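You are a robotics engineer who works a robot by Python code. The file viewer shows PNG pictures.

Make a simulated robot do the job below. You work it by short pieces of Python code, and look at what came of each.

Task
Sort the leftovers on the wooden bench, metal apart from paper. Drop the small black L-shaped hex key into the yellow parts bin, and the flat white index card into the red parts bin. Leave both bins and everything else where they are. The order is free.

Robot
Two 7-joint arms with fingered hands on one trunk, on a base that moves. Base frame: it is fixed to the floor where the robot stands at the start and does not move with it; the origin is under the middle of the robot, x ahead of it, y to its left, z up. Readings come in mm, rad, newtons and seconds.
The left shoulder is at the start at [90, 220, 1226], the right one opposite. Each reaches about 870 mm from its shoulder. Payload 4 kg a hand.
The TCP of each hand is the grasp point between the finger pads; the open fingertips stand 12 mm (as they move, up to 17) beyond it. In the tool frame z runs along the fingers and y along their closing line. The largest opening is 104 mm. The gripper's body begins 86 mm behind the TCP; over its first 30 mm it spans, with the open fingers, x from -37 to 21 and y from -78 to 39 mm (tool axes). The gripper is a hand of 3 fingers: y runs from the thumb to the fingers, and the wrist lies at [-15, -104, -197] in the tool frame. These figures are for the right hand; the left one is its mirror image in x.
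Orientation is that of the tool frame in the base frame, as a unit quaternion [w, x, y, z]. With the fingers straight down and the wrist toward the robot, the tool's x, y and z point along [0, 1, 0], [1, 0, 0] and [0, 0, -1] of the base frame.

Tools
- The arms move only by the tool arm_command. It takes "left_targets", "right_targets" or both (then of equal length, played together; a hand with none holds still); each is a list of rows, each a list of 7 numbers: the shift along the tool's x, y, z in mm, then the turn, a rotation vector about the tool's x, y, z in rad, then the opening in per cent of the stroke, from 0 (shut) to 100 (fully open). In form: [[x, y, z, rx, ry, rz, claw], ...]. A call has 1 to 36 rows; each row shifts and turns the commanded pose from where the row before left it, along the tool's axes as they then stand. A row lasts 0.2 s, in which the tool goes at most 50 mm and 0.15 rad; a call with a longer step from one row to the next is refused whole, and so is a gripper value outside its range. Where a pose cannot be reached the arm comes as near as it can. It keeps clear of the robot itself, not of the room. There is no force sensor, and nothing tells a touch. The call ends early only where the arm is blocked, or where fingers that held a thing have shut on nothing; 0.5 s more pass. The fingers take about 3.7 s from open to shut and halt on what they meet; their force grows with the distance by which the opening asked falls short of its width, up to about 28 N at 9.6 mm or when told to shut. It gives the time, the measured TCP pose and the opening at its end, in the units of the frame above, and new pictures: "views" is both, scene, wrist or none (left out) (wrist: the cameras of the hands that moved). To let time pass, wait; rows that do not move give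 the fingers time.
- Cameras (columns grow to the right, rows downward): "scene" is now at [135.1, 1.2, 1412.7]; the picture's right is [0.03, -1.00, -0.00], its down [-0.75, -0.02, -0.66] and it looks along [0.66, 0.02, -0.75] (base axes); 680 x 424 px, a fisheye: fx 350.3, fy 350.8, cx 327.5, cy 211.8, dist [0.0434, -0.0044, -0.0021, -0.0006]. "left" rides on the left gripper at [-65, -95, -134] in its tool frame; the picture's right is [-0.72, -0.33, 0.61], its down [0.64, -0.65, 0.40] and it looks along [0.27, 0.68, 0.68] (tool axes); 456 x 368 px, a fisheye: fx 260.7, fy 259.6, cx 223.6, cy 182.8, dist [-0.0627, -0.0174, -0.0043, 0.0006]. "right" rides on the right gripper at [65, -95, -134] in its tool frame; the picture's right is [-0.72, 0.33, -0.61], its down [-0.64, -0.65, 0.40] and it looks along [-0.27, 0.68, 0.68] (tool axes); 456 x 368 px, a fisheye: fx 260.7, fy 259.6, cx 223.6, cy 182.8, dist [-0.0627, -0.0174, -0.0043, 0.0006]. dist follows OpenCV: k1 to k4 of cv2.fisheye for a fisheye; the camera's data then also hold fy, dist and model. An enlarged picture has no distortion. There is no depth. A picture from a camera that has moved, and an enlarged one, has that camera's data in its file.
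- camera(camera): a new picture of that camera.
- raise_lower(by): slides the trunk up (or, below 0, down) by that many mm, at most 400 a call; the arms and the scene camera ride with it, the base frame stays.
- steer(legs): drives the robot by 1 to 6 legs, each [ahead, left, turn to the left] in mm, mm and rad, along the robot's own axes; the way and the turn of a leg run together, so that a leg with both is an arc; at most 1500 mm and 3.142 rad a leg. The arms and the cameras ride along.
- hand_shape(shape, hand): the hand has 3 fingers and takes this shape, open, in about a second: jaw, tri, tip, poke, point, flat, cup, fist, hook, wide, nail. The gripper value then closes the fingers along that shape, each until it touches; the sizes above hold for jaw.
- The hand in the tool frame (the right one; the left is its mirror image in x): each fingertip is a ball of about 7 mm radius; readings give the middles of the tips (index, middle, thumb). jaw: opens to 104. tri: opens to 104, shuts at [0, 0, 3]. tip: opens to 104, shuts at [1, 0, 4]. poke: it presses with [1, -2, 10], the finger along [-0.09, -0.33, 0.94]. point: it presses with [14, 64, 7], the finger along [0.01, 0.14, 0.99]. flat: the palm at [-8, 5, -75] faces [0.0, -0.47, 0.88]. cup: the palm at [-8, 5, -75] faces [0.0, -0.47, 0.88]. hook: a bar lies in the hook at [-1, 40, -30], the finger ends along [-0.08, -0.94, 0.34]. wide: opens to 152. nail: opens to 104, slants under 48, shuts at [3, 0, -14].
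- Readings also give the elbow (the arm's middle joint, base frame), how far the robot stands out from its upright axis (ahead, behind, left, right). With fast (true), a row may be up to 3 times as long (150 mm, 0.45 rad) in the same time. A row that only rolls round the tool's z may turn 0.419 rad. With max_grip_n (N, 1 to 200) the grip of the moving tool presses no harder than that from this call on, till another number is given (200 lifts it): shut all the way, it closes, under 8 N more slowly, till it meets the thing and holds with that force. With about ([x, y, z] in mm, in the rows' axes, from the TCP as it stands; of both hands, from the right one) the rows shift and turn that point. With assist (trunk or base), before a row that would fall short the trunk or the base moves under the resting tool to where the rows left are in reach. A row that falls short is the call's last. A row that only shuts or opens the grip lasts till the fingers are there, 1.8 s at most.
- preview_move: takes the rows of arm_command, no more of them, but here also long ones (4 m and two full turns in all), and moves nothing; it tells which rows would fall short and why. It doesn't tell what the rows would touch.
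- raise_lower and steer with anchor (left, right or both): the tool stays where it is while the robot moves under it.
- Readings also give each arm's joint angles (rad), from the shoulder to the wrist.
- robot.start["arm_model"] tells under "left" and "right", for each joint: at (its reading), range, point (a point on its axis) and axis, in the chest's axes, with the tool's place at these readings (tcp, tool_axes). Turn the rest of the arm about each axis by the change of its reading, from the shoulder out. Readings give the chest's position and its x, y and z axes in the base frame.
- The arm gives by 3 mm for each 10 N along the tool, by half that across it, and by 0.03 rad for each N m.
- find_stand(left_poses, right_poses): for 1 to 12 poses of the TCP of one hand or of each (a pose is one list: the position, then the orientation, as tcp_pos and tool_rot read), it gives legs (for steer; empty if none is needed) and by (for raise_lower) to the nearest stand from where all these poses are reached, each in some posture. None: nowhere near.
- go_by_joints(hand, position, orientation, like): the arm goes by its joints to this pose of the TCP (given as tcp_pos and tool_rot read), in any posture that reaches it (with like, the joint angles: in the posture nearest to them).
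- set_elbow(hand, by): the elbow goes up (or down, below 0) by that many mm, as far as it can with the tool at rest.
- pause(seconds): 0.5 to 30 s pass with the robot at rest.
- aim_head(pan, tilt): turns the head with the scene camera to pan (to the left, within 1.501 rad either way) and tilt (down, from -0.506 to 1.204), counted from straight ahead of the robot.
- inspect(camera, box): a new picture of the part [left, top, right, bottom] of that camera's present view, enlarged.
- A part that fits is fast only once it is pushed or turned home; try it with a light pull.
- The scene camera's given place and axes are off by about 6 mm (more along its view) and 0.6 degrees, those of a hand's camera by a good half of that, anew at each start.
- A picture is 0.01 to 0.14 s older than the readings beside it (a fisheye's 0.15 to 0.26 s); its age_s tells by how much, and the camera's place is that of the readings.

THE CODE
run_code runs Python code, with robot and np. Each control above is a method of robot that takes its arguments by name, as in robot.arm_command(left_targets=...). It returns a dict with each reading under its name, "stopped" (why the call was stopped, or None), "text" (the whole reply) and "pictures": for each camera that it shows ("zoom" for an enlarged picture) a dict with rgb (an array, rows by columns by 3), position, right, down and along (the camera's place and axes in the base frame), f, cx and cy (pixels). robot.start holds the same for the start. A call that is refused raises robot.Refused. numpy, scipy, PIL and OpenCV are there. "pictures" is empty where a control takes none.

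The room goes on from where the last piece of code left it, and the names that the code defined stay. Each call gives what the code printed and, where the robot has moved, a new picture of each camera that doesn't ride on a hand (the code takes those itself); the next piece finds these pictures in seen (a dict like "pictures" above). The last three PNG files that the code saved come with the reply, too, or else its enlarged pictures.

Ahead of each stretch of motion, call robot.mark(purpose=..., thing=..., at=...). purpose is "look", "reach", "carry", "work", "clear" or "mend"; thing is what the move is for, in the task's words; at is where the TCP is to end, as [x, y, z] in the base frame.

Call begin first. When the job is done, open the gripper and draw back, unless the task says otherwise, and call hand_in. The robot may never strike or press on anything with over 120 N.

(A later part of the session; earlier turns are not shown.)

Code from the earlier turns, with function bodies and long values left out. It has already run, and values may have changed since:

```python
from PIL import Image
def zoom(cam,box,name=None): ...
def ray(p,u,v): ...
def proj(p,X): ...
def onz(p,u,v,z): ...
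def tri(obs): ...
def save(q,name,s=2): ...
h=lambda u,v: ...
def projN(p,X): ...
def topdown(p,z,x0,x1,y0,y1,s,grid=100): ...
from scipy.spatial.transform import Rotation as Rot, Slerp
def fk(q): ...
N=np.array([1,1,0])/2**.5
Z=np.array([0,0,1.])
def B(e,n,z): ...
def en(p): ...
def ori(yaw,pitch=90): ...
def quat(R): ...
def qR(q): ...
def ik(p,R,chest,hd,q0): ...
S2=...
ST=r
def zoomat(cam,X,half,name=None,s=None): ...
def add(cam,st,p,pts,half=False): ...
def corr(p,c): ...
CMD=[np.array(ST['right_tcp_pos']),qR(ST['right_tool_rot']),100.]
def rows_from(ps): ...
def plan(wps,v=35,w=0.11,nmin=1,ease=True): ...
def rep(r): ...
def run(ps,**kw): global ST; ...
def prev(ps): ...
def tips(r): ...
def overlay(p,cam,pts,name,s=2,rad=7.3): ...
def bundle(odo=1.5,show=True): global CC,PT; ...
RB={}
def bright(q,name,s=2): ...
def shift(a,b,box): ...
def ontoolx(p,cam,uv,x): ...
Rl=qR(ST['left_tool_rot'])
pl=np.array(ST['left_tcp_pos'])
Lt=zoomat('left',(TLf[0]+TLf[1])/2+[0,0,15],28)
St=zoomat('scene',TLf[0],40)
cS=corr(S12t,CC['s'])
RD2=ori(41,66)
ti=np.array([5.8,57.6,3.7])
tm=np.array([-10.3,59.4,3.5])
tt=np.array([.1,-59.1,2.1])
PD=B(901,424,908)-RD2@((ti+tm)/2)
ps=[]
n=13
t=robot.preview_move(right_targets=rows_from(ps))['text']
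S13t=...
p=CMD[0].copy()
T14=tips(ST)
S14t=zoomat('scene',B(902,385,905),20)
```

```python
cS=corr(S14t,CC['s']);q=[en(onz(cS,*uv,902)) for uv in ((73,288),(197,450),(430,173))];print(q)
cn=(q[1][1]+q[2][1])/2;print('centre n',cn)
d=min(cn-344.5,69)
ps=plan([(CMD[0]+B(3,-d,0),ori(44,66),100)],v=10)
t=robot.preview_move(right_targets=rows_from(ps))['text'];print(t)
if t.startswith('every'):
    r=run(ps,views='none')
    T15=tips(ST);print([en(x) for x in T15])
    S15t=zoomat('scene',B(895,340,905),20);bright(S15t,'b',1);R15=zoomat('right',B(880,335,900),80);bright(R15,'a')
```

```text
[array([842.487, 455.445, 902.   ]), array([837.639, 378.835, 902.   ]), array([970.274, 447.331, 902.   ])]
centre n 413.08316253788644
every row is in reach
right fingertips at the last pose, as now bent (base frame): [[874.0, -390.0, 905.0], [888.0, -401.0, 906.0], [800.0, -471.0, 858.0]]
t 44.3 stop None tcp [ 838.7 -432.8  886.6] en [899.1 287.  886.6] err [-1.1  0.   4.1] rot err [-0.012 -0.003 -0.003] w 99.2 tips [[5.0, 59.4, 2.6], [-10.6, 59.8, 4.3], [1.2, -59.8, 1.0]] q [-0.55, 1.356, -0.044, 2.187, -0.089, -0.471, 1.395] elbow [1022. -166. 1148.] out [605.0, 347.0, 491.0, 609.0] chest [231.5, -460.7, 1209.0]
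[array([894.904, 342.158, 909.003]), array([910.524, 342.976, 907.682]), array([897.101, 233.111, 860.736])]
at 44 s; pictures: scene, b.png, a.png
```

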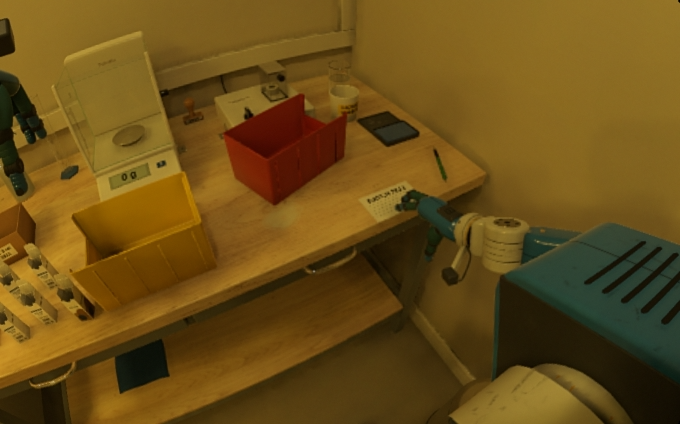

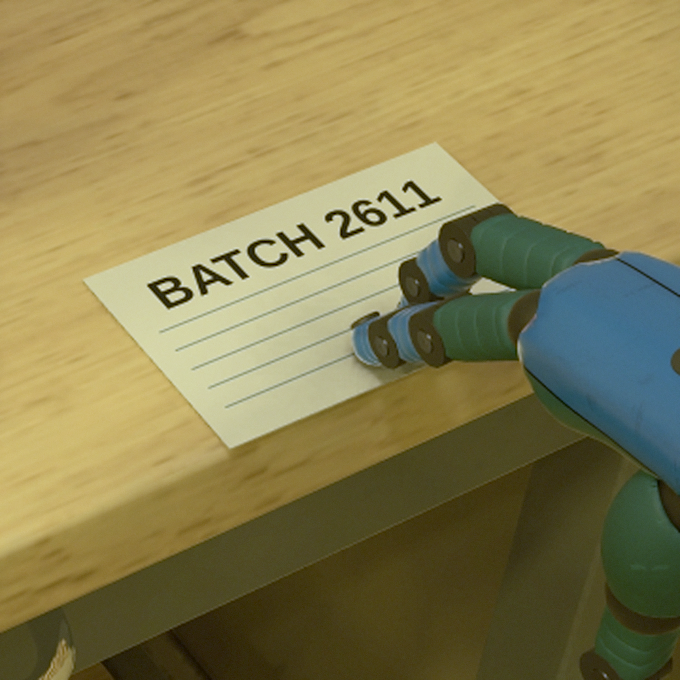

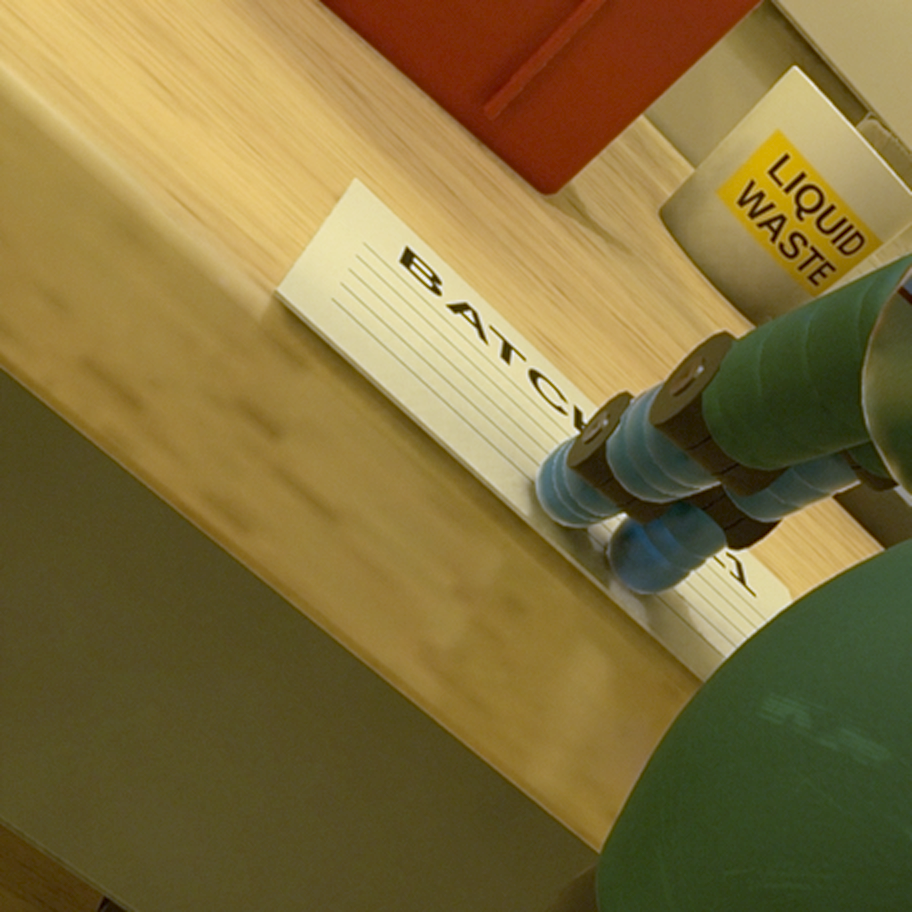

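```python
cS=corr(S15t,CC['s']);q=[en(onz(cS,*uv,902)) for uv in ((82,277),(228,447),(436,143))];print(q)
cn=(q[1][1]+q[2][1])/2;print('centre n',cn)
RD3=Rot.from_rotvec(-N*np.radians(6)).as_matrix()@ori(44,50)
print('tips rel',en(RD3@ti),en(RD3@tm))
def at_index(e,n,z,R): return B(e,n,z)-R@ti
print('now',en(CMD[0]+CMD[1]@ti))
sl=Slerp([0,1],Rot.from_matrix([CMD[1],RD3]))
n0=cn+8;d=cn-344
seq=[(897,342,912,0),(897,347,921,.2),(898,358,925,.5),(899,n0-4,922,.8),(899,n0,914,1),(899,n0,908,1),(899,n0,904,1),(899,n0-.15*d,904,1),(899,n0-.45*d,904,1),(899,n0-.8*d,904,1),(899,n0-d,904,1)]
ps=[(at_index(e,n,z,sl(s).as_matrix()),sl(s).as_matrix(),100) for e,n,z,s in seq]
t=robot.preview_move(right_targets=rows_from(ps))['text'];print(t)
if t.startswith('every') and (RD3@ti)[2]<(RD3@tm)[2] and 15<d<30:
    robot.mark(purpose='work',thing='index card',at=ps[-1][0].tolist())
    r=run(ps,views='none')
    T16=tips(ST);print([en(x) for x in T16])
    S16t=zoomat('scene',B(895,340,905),20);bright(S16t,'b',1);R16=zoomat('right',B(880,335,900),80);bright(R16,'a')
```

```text
[array([841.032, 409.829, 902.   ]), array([840.016, 333.231, 902.   ]), array([968.532, 407.494, 902.   ])]
centre n 370.3626959336092
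tips rel [-8.534 46.597 33.482] [ 7.36  47.566 36.47 ]
now [895.071 342.019 902.543]
every row is in reach
right fingertips at the last pose, as now bent (base frame): [[884.0, -386.0, 906.0], [897.0, -397.0, 908.0], [827.0, -460.0, 832.0]]
t 47.0 stop None tcp [ 856.7 -425.3  873.9] en [906.5 305.  873.9] err [-1.   0.5  3.4] rot err [-0.005 -0.     0.   ] w 100.0 tips [[6.1, 58.4, 3.8], [-11.4, 59.2, 3.6], [1.2, -59.8, 1.0]] q [-0.527, 0.895, 0.012, 2.066, -0.553, -0.26, 1.304] elbow [ 959. -215. 1032.] out [605.0, 347.0, 491.0, 543.0] chest [231.6, -460.6, 1209.1]
[array([897.645, 352.171, 908.   ]), array([914.984, 352.337, 910.496]), array([908.632, 260.085, 834.498])]
at 47 s; pictures: scene, b.png, a.png
```

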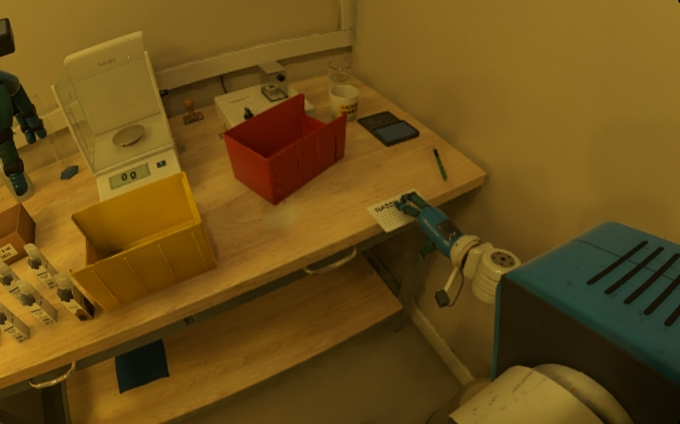

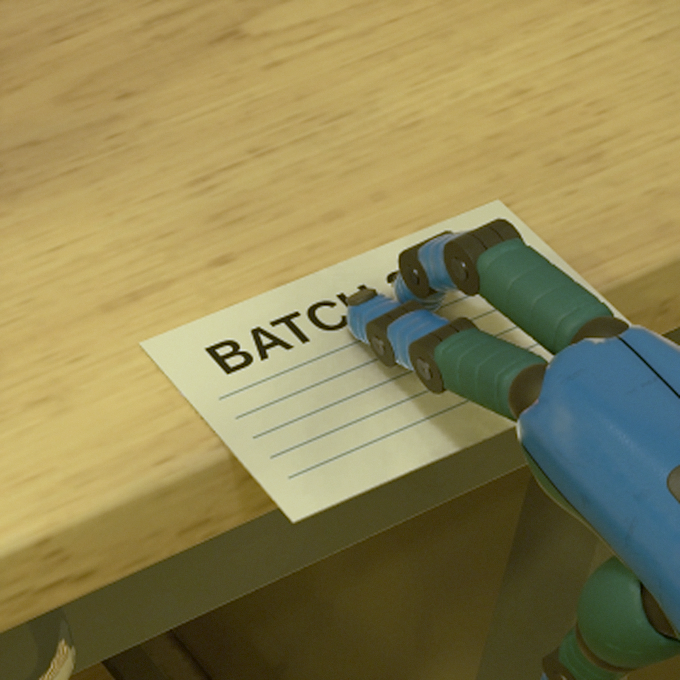

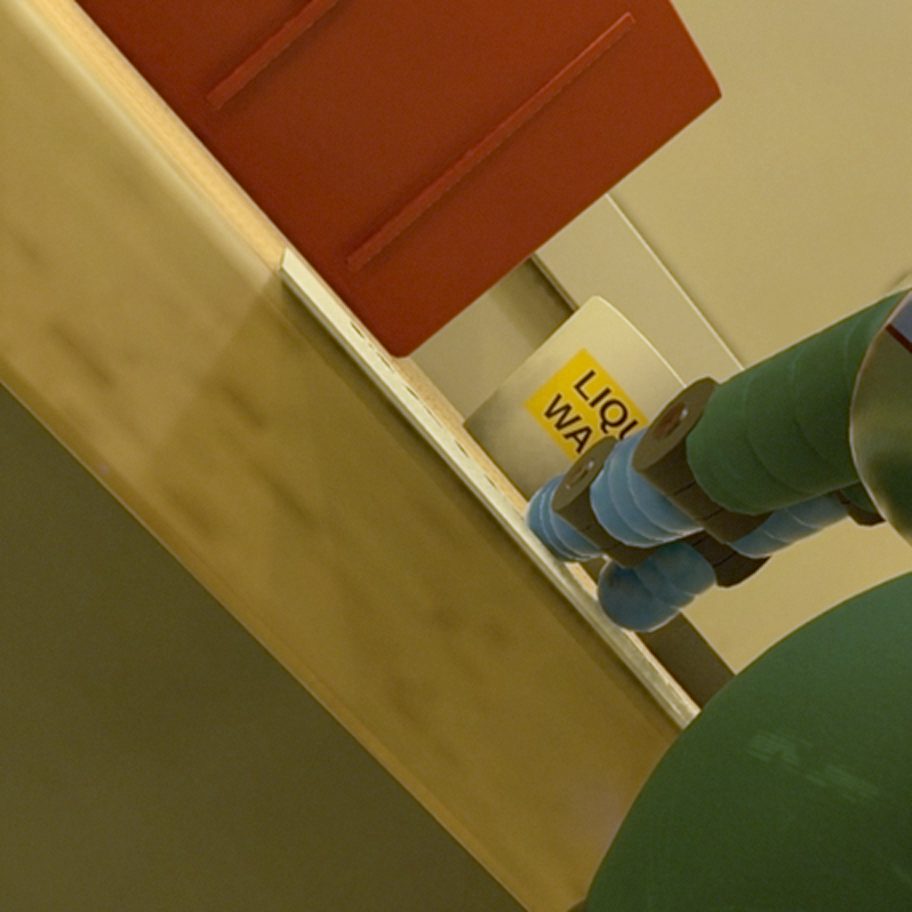

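```python
cS=corr(S16t,CC['s']);q=[en(onz(cS,*uv,902)) for uv in ((139,343),(293,522),(498,200))];print(q)
print('BL',en(tri([(cS,293,522),(corr(R16,CC['r']),*h(280,268))])[0]))
RP=ori(44,10)
p=CMD[0].copy()
ps=[(p+[0,0,7],CMD[1],100)];sl=Slerp([0,1],Rot.from_matrix([CMD[1],RP]));n=12
e0=en(p)
for i in range(1,n+1):
    s=i/n;u=s*s*(3-2*s);c=100-62*s;R=sl(u).as_matrix();y=7+.515*c
    pp=B(e0[0]+(903-e0[0])*u,e0[1]+(311-e0[1])*u,np.interp(s,[0,.2,.6,1],[e0[2]+7,887,898,903]))
    ps.append((pp,R,c));print(en(pp+R@[0,y,4]).round(),en(pp+R@[0,-y,3]).round())
prev(ps)
```

```text
[array([840.716, 379.004, 902.   ]), array([839.767, 302.542, 902.   ]), array([968.606, 377.547, 902.   ])]
BL [838.837 302.514 901.533]
[905. 350. 915.] [911. 265. 843.]
[905. 347. 919.] [910. 269. 847.]
[905. 344. 922.] [910. 274. 850.]
[905. 340. 925.] [909. 279. 852.]
[904. 337. 928.] [908. 284. 854.]
[904. 333. 930.] [907. 290. 857.]
[904. 329. 932.] [906. 295. 860.]
[904. 326. 932.] [905. 299. 863.]
[903. 324. 932.] [904. 303. 866.]
[903. 322. 931.] [903. 306. 869.]
[903. 320. 930.] [903. 308. 873.]
[903. 320. 928.] [903. 309. 876.]
13 every row is in reach
right fingertips at the last pose, as now bent (base frame): [[863.0, -405.0, 961.0], [875.0, -417.0, 961.0], [851.0, -425.0, 845.0]]
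at 47 s; pictures: scene
```

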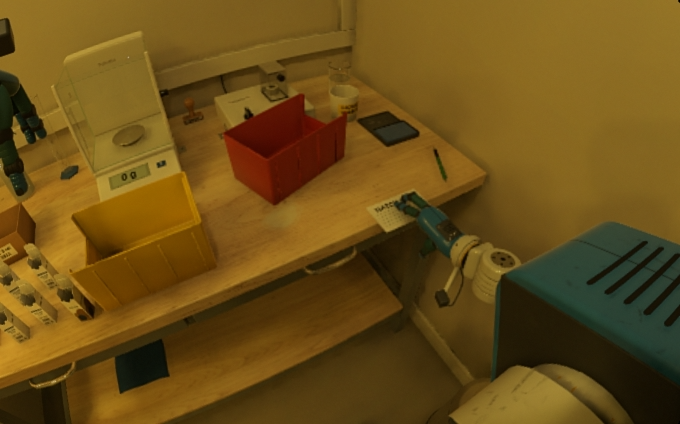

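```python
robot.mark(purpose='reach',thing='index card',at=B(903,314,903).tolist())
ps2=[(p+B(0,2.5,0),CMD[1],100),(p+B(0,2.5,7),CMD[1],100)]+[(a+B(0,2.5*(1-i/11),0),R,c) for i,(a,R,c) in enumerate(ps[1:])]
r=run(ps2,views='wrist')
T17=tips(ST);print([en(x) for x in T17])
S17t=zoomat('scene',B(895,330,905),20);bright(S17t,'b',1);R17=zoomat('right',B(885,320,900),90);bright(R17,'a')
```

```text
t 51.2 stop None tcp [ 856.8 -418.7  904.3] en [901.9 309.8 904.3] err [-1.6 -0.1  1.3] rot err [ 0.003 -0.006 -0.004] w 45.8 tips [[6.4, 37.2, 3.9], [-11.8, 26.1, 3.6], [0.2, -28.2, 3.2]] q [-0.311, 0.073, 0.452, 1.7, -0.487, 0.761, 0.789] elbow [ 749. -171.  897.] out [605.0, 347.0, 492.0, 481.0] chest [231.6, -460.2, 1209.6]
[array([895.564, 320.353, 940.188]), array([913.765, 317.681, 929.412]), array([901.822, 307.942, 875.978])]
at 51 s; pictures: scene, b.png, a.png
```

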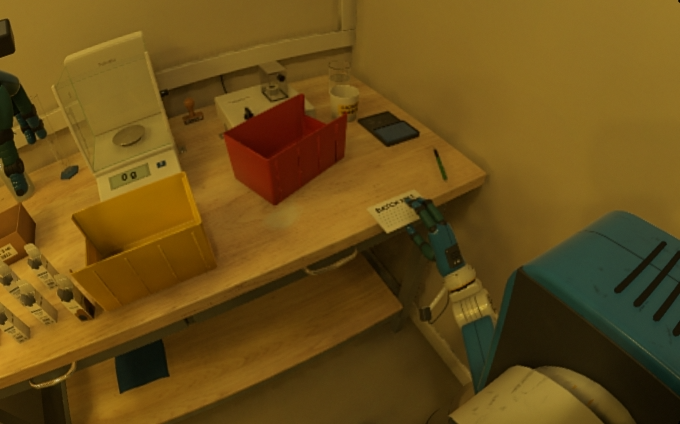

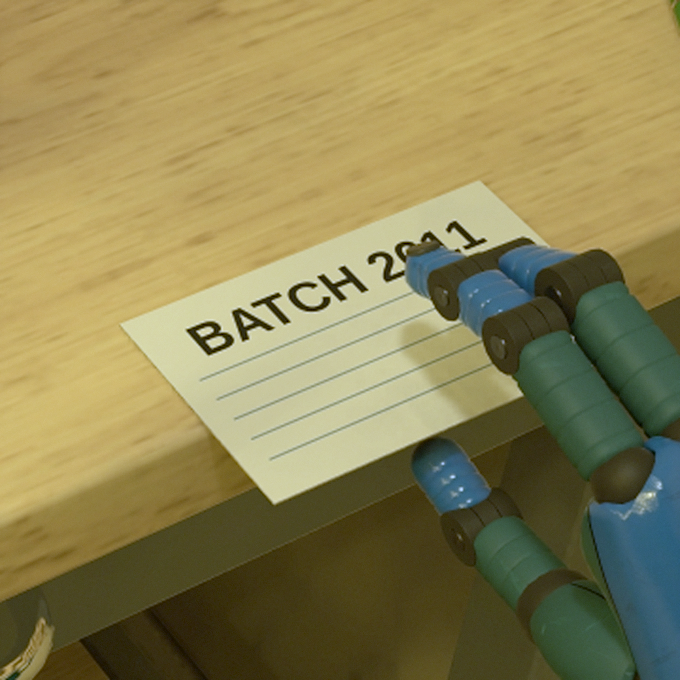

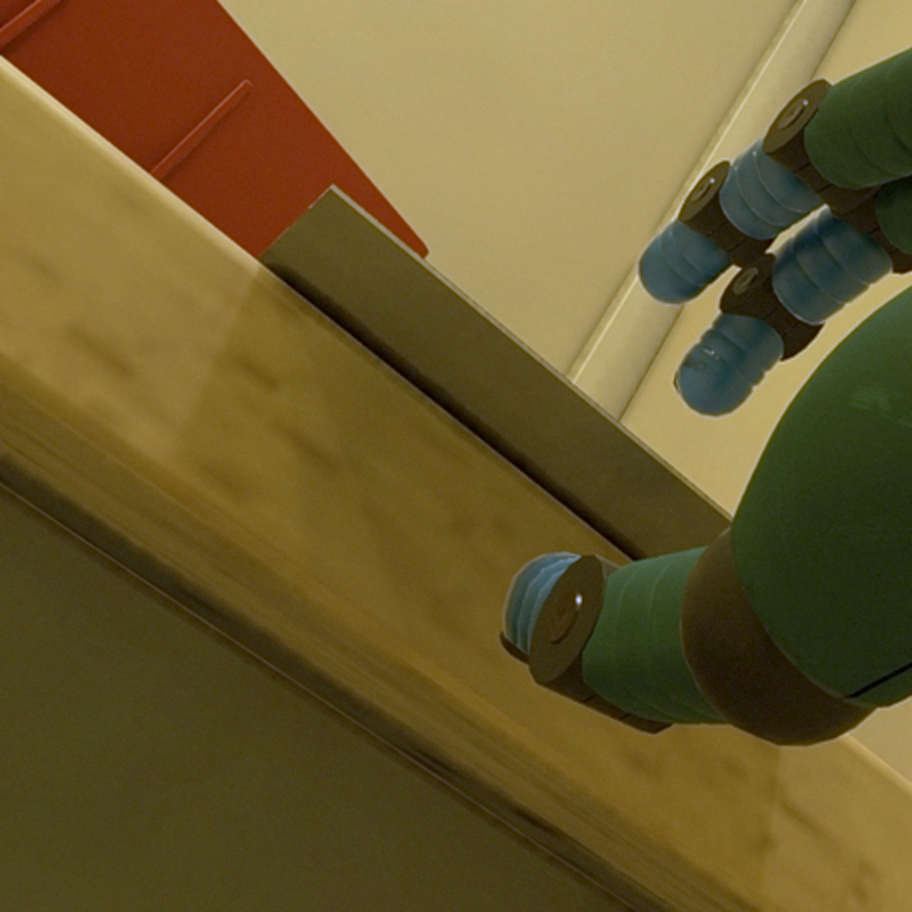

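```python
cS=corr(S17t,CC['s']);print([en(onz(cS,*uv,902)) for uv in ((120,325),(274,503),(480,181))],en(tri([(cS,274,503),(corr(R17,CC['r']),*h(333,185))])[0]))
p=CMD[0].copy()
r=run([(p+B(0,2,0),RP,32),(p+B(0,4,-.5),RP,26),(p+B(0,5.5,-.5),RP,20),(p+B(0,5.5,-.5),RP,16)],views='none',max_grip_n=10)
T18=tips(ST);print([en(x) for x in T18])
bright(zoomat('scene',B(895,330,905),20),'b',1);bright(zoomat('right',B(900,320,900),55),'a')
```

```text
[array([840.549, 377.358, 902.   ]), array([839.824, 301.423, 902.   ]), array([968.854, 376.013, 902.   ])] [839.353 301.873 901.27 ]
t 53.4 stop None tcp [ 859.5 -414.3  904.6] en [900.7 314.8 904.6] err [-2.8  0.4  2.1] rot err [ 0.003 -0.006 -0.004] w 17.6 tips [[5.5, 15.0, 2.2], [-10.7, 15.2, 3.0], [0.6, -14.0, 2.5]] q [-0.321, 0.124, 0.396, 1.691, -0.386, 0.733, 0.71] elbow [ 760. -175.  899.] out [605.0, 347.0, 491.0, 479.0] chest [231.6, -460.2, 1209.2]
[array([895.248, 319.749, 918.945]), array([911.462, 320.206, 919.085]), array([900.187, 314.798, 890.376])]
at 53 s; pictures: scene, b.png, a.png
```

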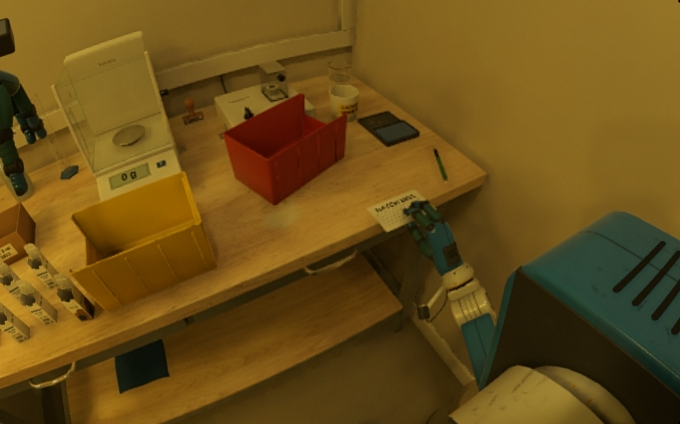

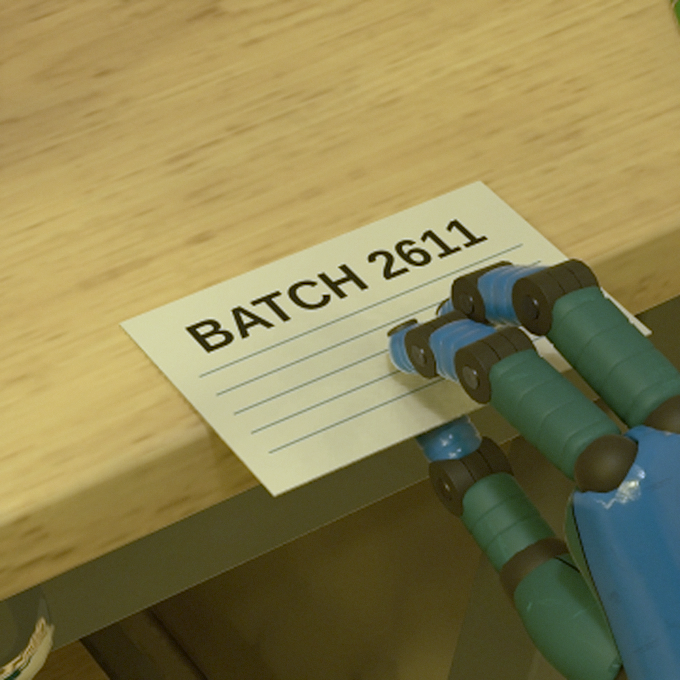

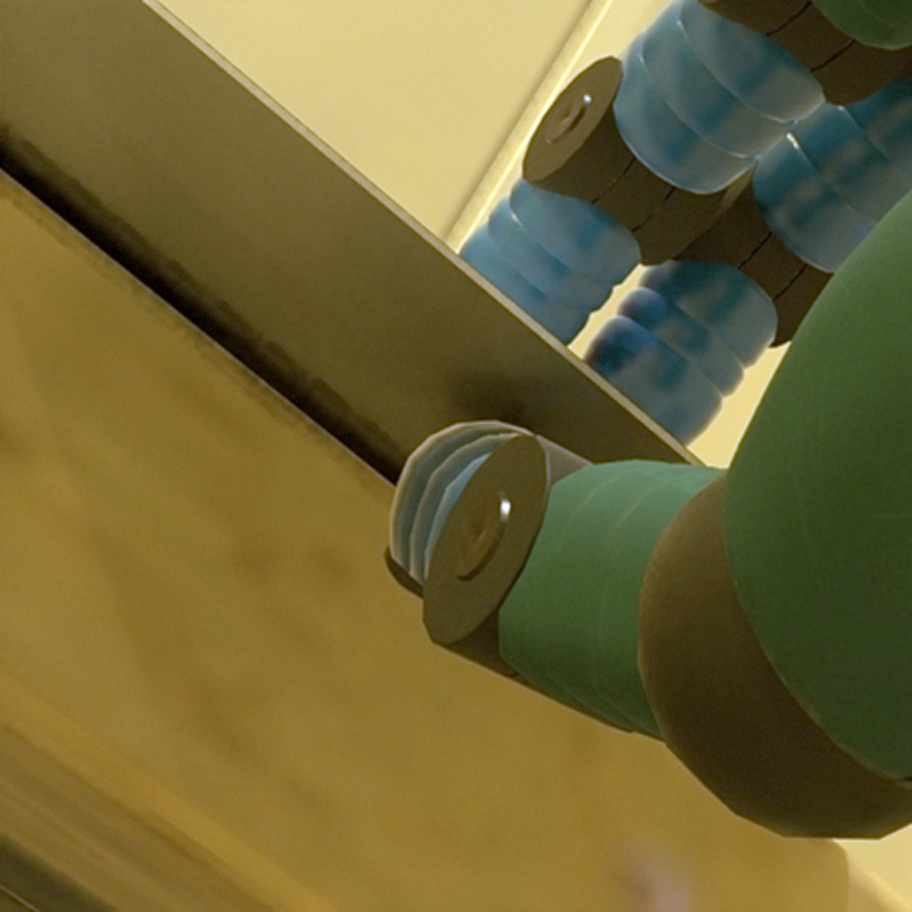

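```python
p=CMD[0].copy()
r=run([(p,RP,0),(p,RP,0)],views='none',max_grip_n=10)
print([en(x) for x in tips(ST)])
S19=zoomat('scene',B(895,330,905),20);bright(S19,'b',1);R19=zoomat('right',B(885,320,900),90);bright(R19,'a')
for k,v in RB.items(): print(k,en(v[0]))
```

```text
t 54.9 stop None tcp [ 859.4 -414.2  904.8] en [900.6 314.8 904.8] err [-2.9  0.5  2.3] rot err [-0.001 -0.004 -0.004] w 0.2 tips [[4.7, 5.1, 3.7], [-10.8, 5.7, 3.1], [0.0, -6.8, 3.2]] q [-0.321, 0.124, 0.396, 1.691, -0.386, 0.735, 0.71] elbow [ 760. -175.  899.] out [605.0, 347.0, 492.0, 479.0] chest [231.5, -460.2, 1209.2]
[array([895.946, 319.426, 909.163]), array([911.429, 318.616, 909.93 ]), array([900.647, 316.781, 897.55 ])]
near_left [ 676.415  472.835 1025.126]
far_left [ 629.421  612.707 1025.817]
near_right [ 890.358  546.567 1028.21 ]
far_right [ 845.651  683.813 1026.278]
at 55 s; pictures: scene, b.png, a.png
```

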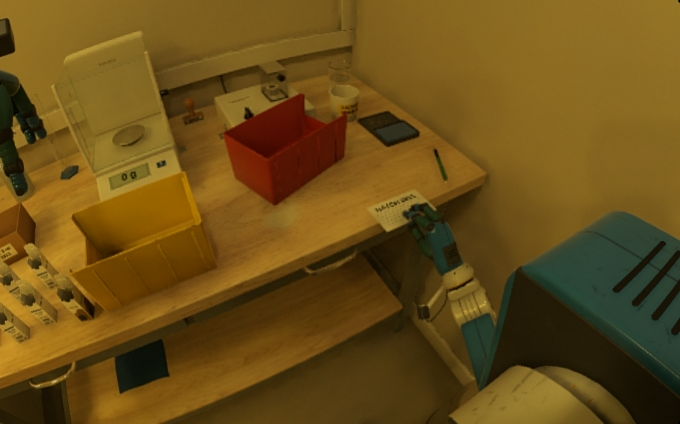

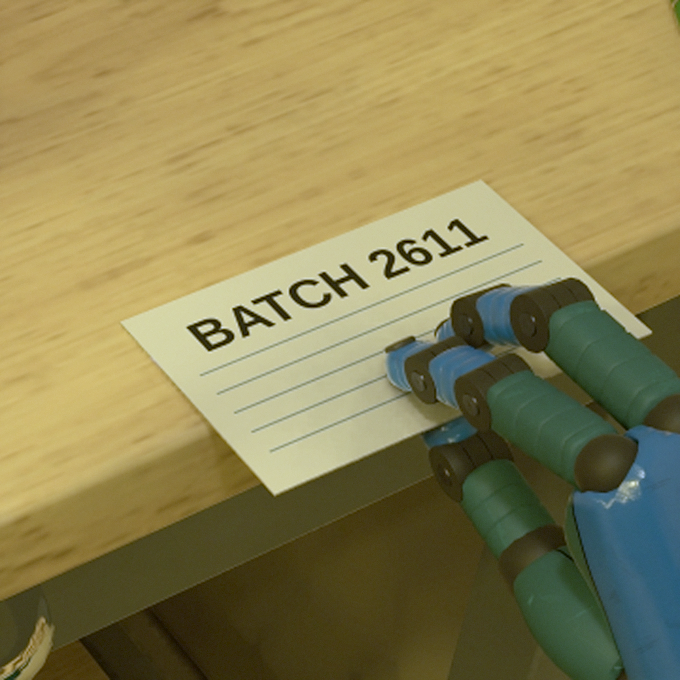

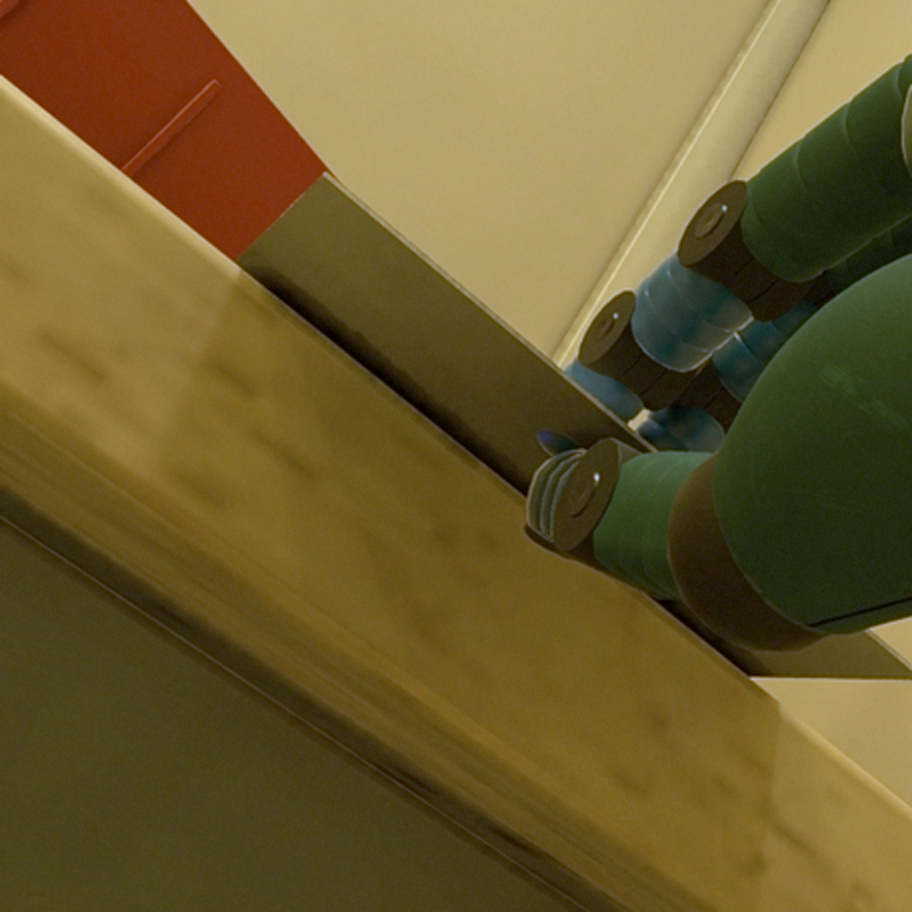

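```python
mdir=np.array([np.cos(np.radians(64)),np.sin(np.radians(64)),0])
PR=B(760,579,980)+8*mdir;RR=ori(64,80)
robot.mark(purpose='carry',thing='index card',at=PR.tolist())
full=plan([(B(902,313,935),ori(44,16),0),(B(892,335,1010),ori(47,45),0),(B(860,400,1085),ori(54,66),0),(B(805,500,1112),ori(61,78),0),(PR+[0,0,122],RR,0)],v=27,w=.1)
t=robot.preview_move(right_targets=rows_from(full+[(PR+[0,0,60],RR,0),(PR,RR,0)]))['text'];print(len(full),t)
if t.startswith('every'):
    r=run(full,views='wrist');R20=r['pictures']['right'];bright(R20,'a')
    S20=zoomat('scene',PR+[0,0,60],75);bright(S20,'b',1);L20=zoomat('left',PR+[0,0,50],45);bright(L20,'c')
```

```text
20 every row is in reach
right fingertips at the last pose, as now bent (base frame): [[948.0, -113.0, 978.0], [962.0, -120.0, 979.0], [947.0, -126.0, 977.0]]
t 60.1 stop None tcp [ 949.7 -119.5 1101.6] en [ 756.   587.  1101.6] err [-0.6  1.3 -0.4] rot err [ 0.002 -0.001 -0.   ] w 0.2 tips [[4.7, 5.1, 3.7], [-11.2, 7.0, 3.5], [0.0, -6.8, 3.2]] q [1.093, 0.948, -0.606, 1.286, 1.196, -1.105, 0.091] elbow [ 913.  171. 1178.] out [798.0, 347.0, 492.0, 500.0] chest [231.8, -458.3, 1208.7]
at 60 s; pictures: scene, a.png, b.png, c.png
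```

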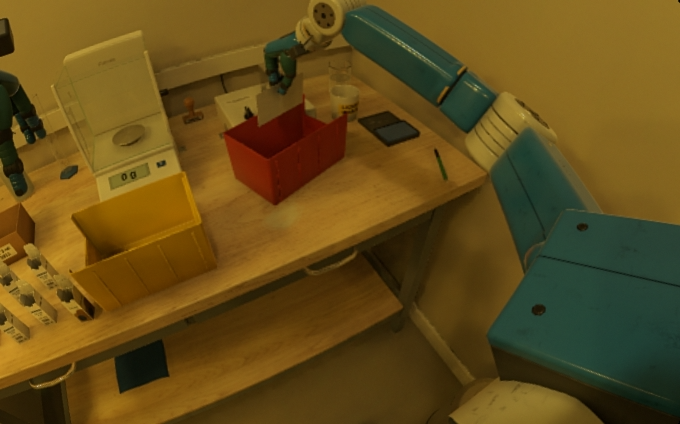

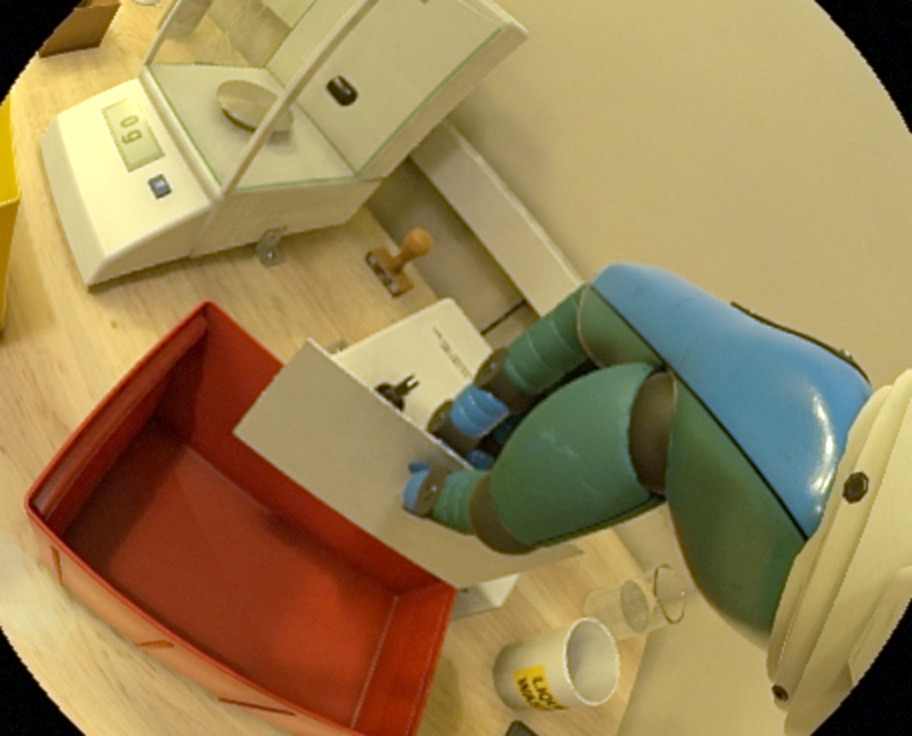

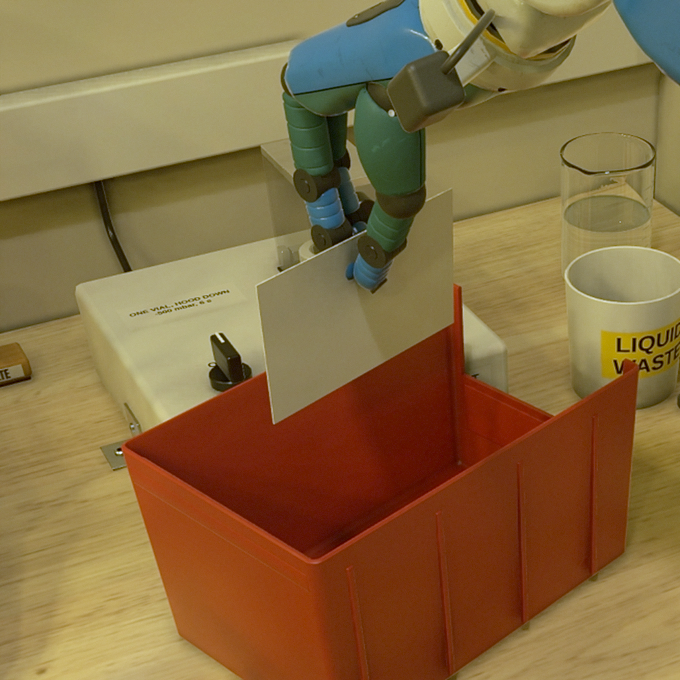

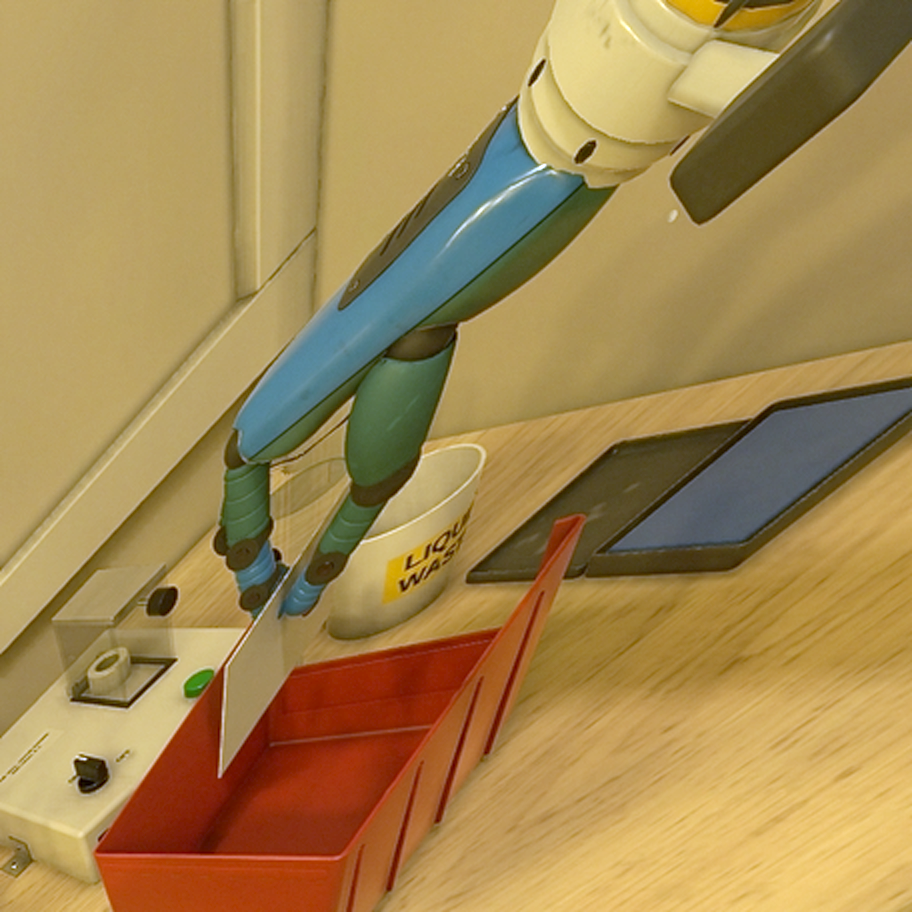

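```python
cS=corr(S20,CC['s']);cR=corr(R20,CC['r']);cL=corr(L20,CC['l'])
ldir=np.cross(mdir,Z);C0=B(760,579,0)
loc=lambda X:np.array([(X-C0)@ldir,(X-C0)@mdir,X[2]]).round()
a=loc(tri([(cS,273,424),(cR,*h(233,433)),(cL,*h(220,775))])[0]);b=loc(tri([(cS,455,322),(cR,*h(458,589))])[0])
print('lower corners',a,b,[loc(v[0]) for v in RB.values()])
if abs(a[1])<45 and abs(b[1])<45 and min(a[2],b[2])>1030:
    r=run(plan([(PR,RR,0)],v=28),views='none')
    if not r['stopped']:
        robot.mark(purpose='clear',thing='index card',at=PR.tolist())
        r=run([(PR,RR,30)],views='none')
    bright(zoomat('scene',PR+[0,0,30],75),'b',1);bright(zoomat('left',PR,40),'c')
```

```text
lower corners [ -63.   12. 1040.] [  58.    8. 1047.] [array([-114.,  -73., 1025.]), array([-112.,   74., 1026.]), array([ 113.,  -73., 1028.]), array([ 115.,   71., 1026.])]
t 61.8 stop None tcp [ 950.  -121.8  980.8] en [757.9 585.6 980.8] err [-0.3 -1.   0.8] rot err [-0.003 -0.002 -0.004] w 0.2 tips [[6.0, 4.3, 4.1], [-11.5, 6.8, 4.9], [0.0, -6.8, 3.2]] q [0.913, 0.894, -0.656, 1.278, 1.121, -0.895, 0.073] elbow [ 915.  155. 1124.] out [798.0, 347.0, 491.0, 500.0] chest [231.8, -458.4, 1208.8]
t 63.0 stop None tcp [ 950.1 -122.   981.2] en [758.1 585.6 981.2] err [-0.2 -1.2  1.2] rot err [-0.003 -0.002 -0.004] w 31.2 tips [[6.0, 22.6, 4.3], [-13.0, 22.3, 4.5], [0.0, -22.5, 1.9]] q [0.915, 0.895, -0.656, 1.278, 1.121, -0.895, 0.075] elbow [ 915.  155. 1124.] out [809.0, 347.0, 491.0, 500.0] chest [231.7, -458.5, 1208.8]
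at 63 s; pictures: scene, b.png, c.png
```

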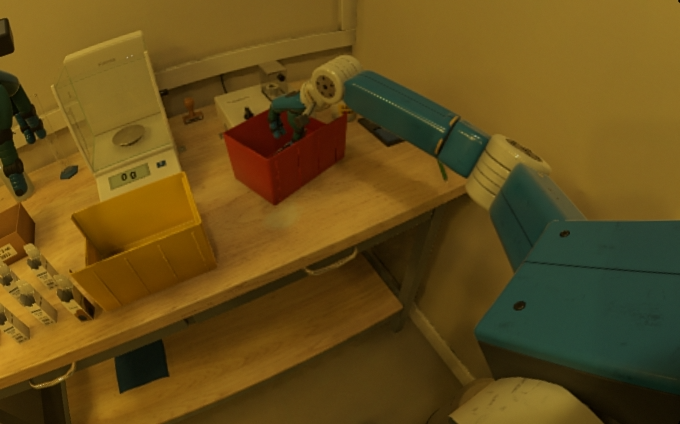

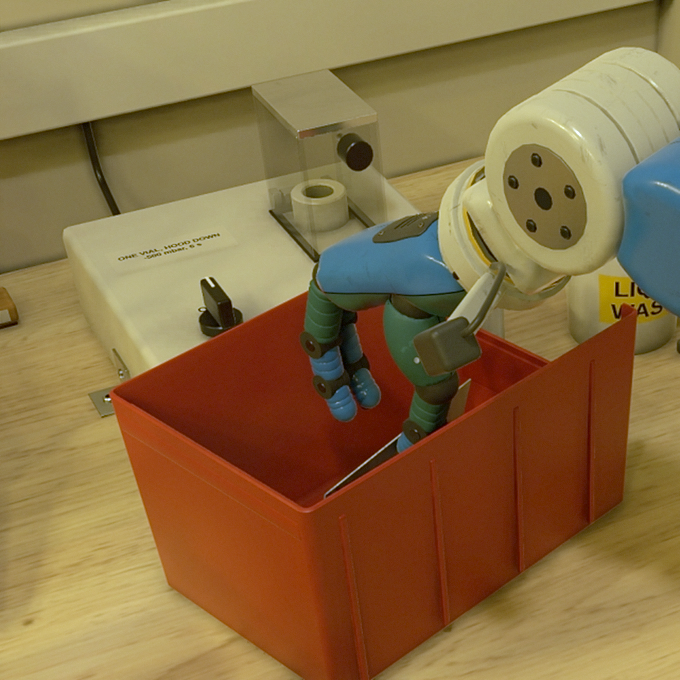

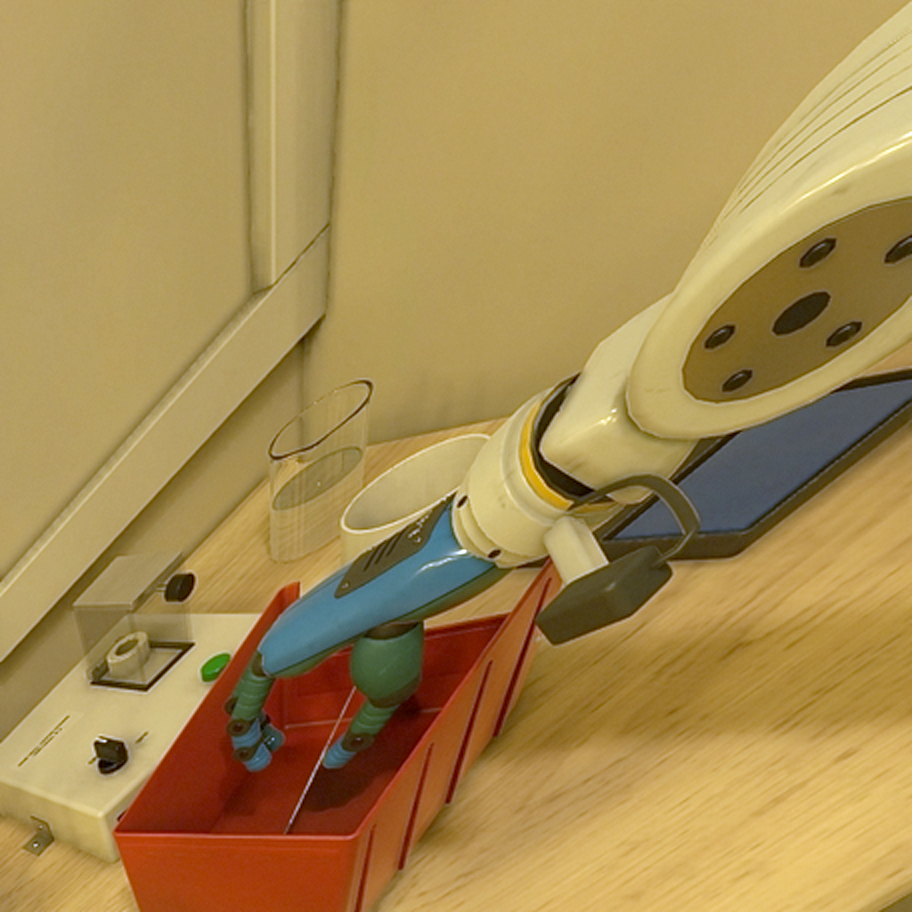

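```python
PE=B(770,548,1190)
robot.mark(purpose='clear',thing='index card',at=PE.tolist())
r=run(plan([(PR+[0,0,50],RR,36),(PR+[0,0,110]-8*mdir,RR,62),(PE,ori(62,84),100)],v=25),views='wrist')
R21=robot.camera(camera='right')['pictures']['right']
bright(zoomat('right',B(760,579,950),85),'a');bright(robot.camera(camera='left')['pictures']['left'],'b')
S21=robot.camera(camera='scene')['pictures']['scene']
Image.fromarray(np.clip(np.vstack([S2['rgb'][:360,:500],S21['rgb'][:360,:500]])*np.array([1.4,1.6,2.6]),0,255).astype('u1')).resize((900,1296),Image.LANCZOS).save('c.png')
```

```text
t 66.3 stop None tcp [ 931.3 -158.1 1191. ] en [ 770.3  546.7 1191. ] err [-0.7 -1.1  1. ] rot err [-0.003  0.    -0.003] w 98.0 tips [[7.4, 58.3, 2.8], [-10.9, 60.2, 3.4], [-0.6, -59.9, 0.9]] q [1.234, 1.045, -0.592, 1.337, 1.274, -1.335, 0.157] elbow [ 922.  164. 1228.] out [788.0, 347.0, 491.0, 511.0] chest [232.3, -459.8, 1208.4]
at 66 s; pictures: scene, a.png, b.png, c.png
```

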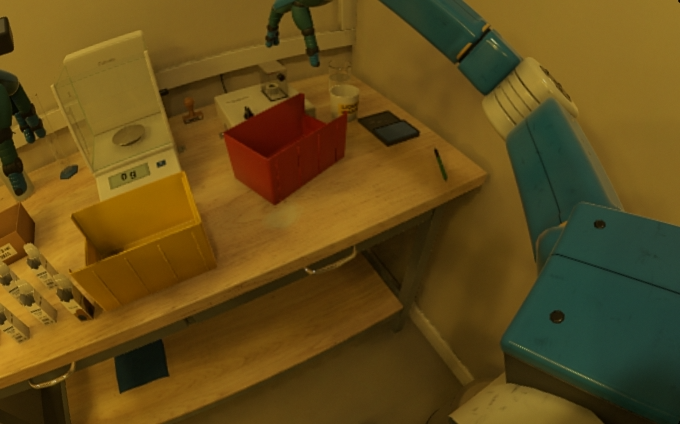

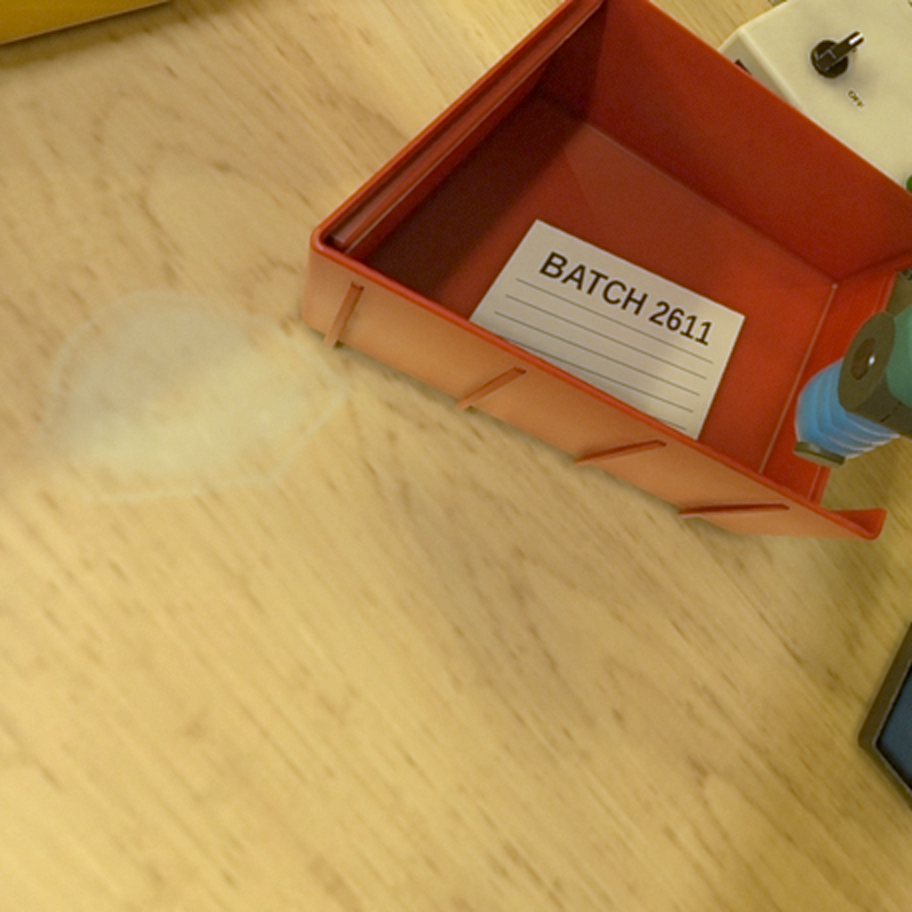

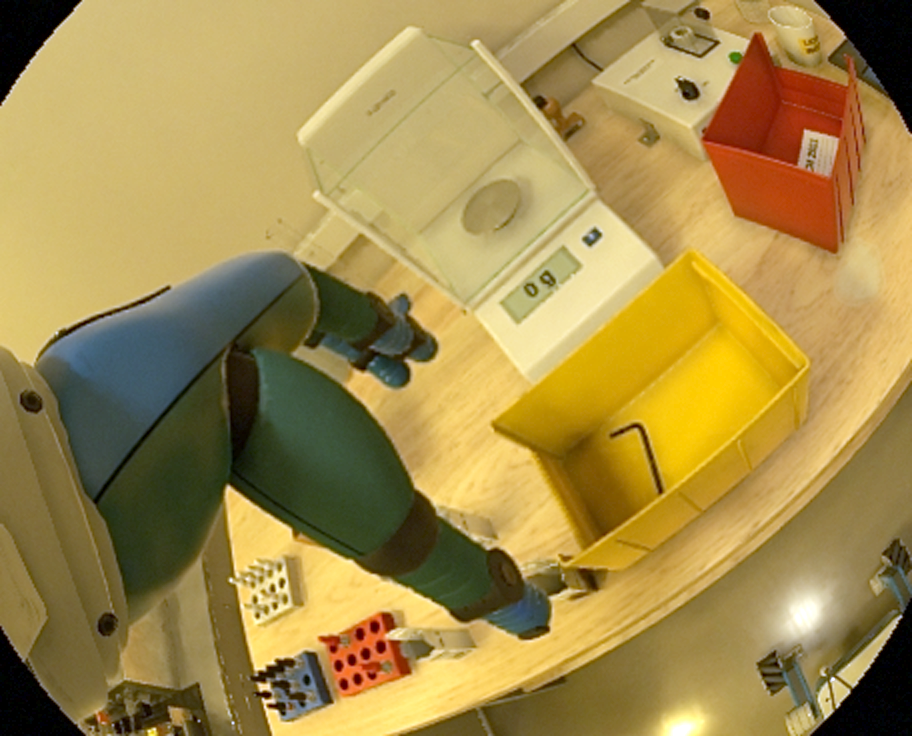

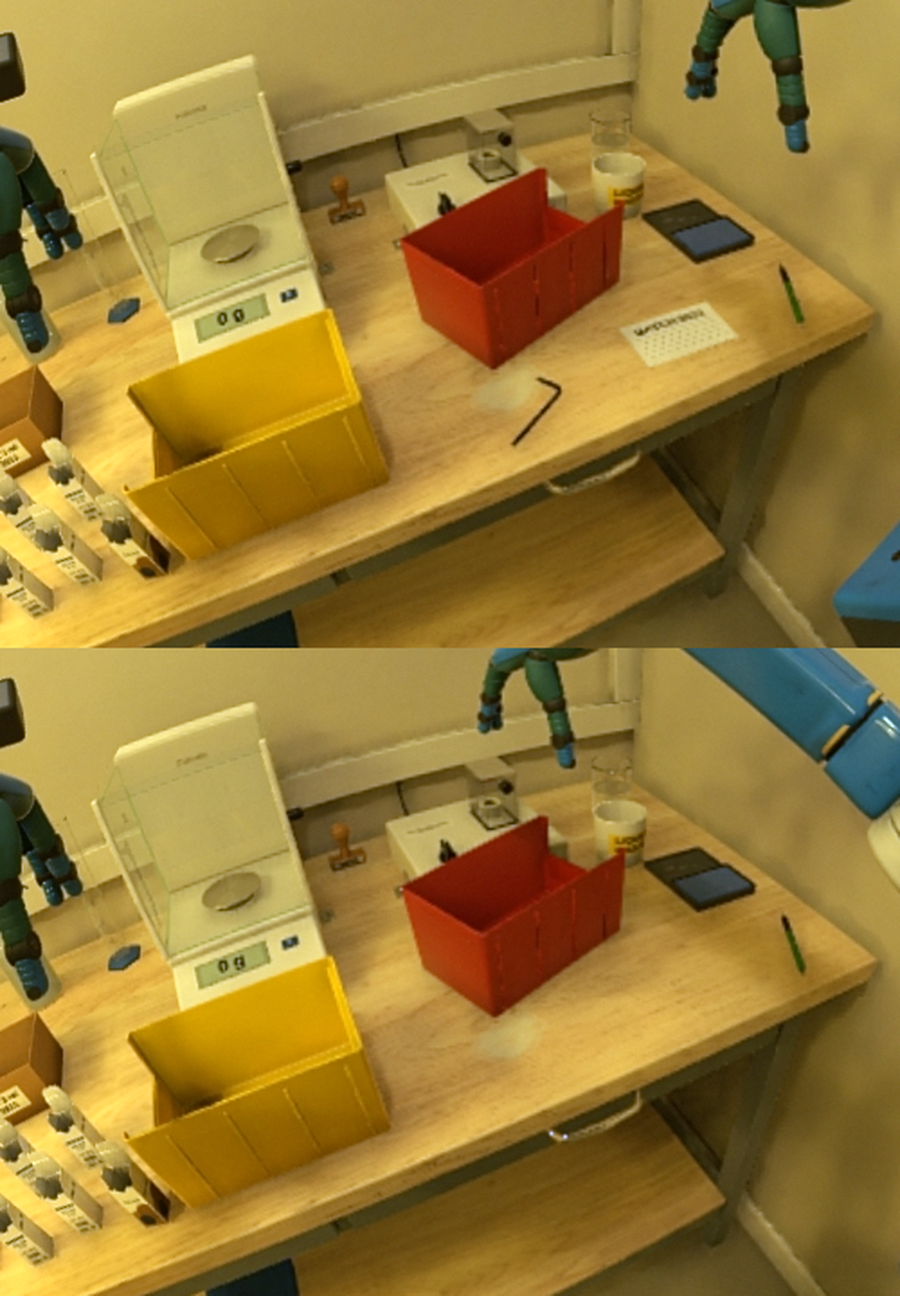

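Request:
hand_in()

```text
Handed in.
```

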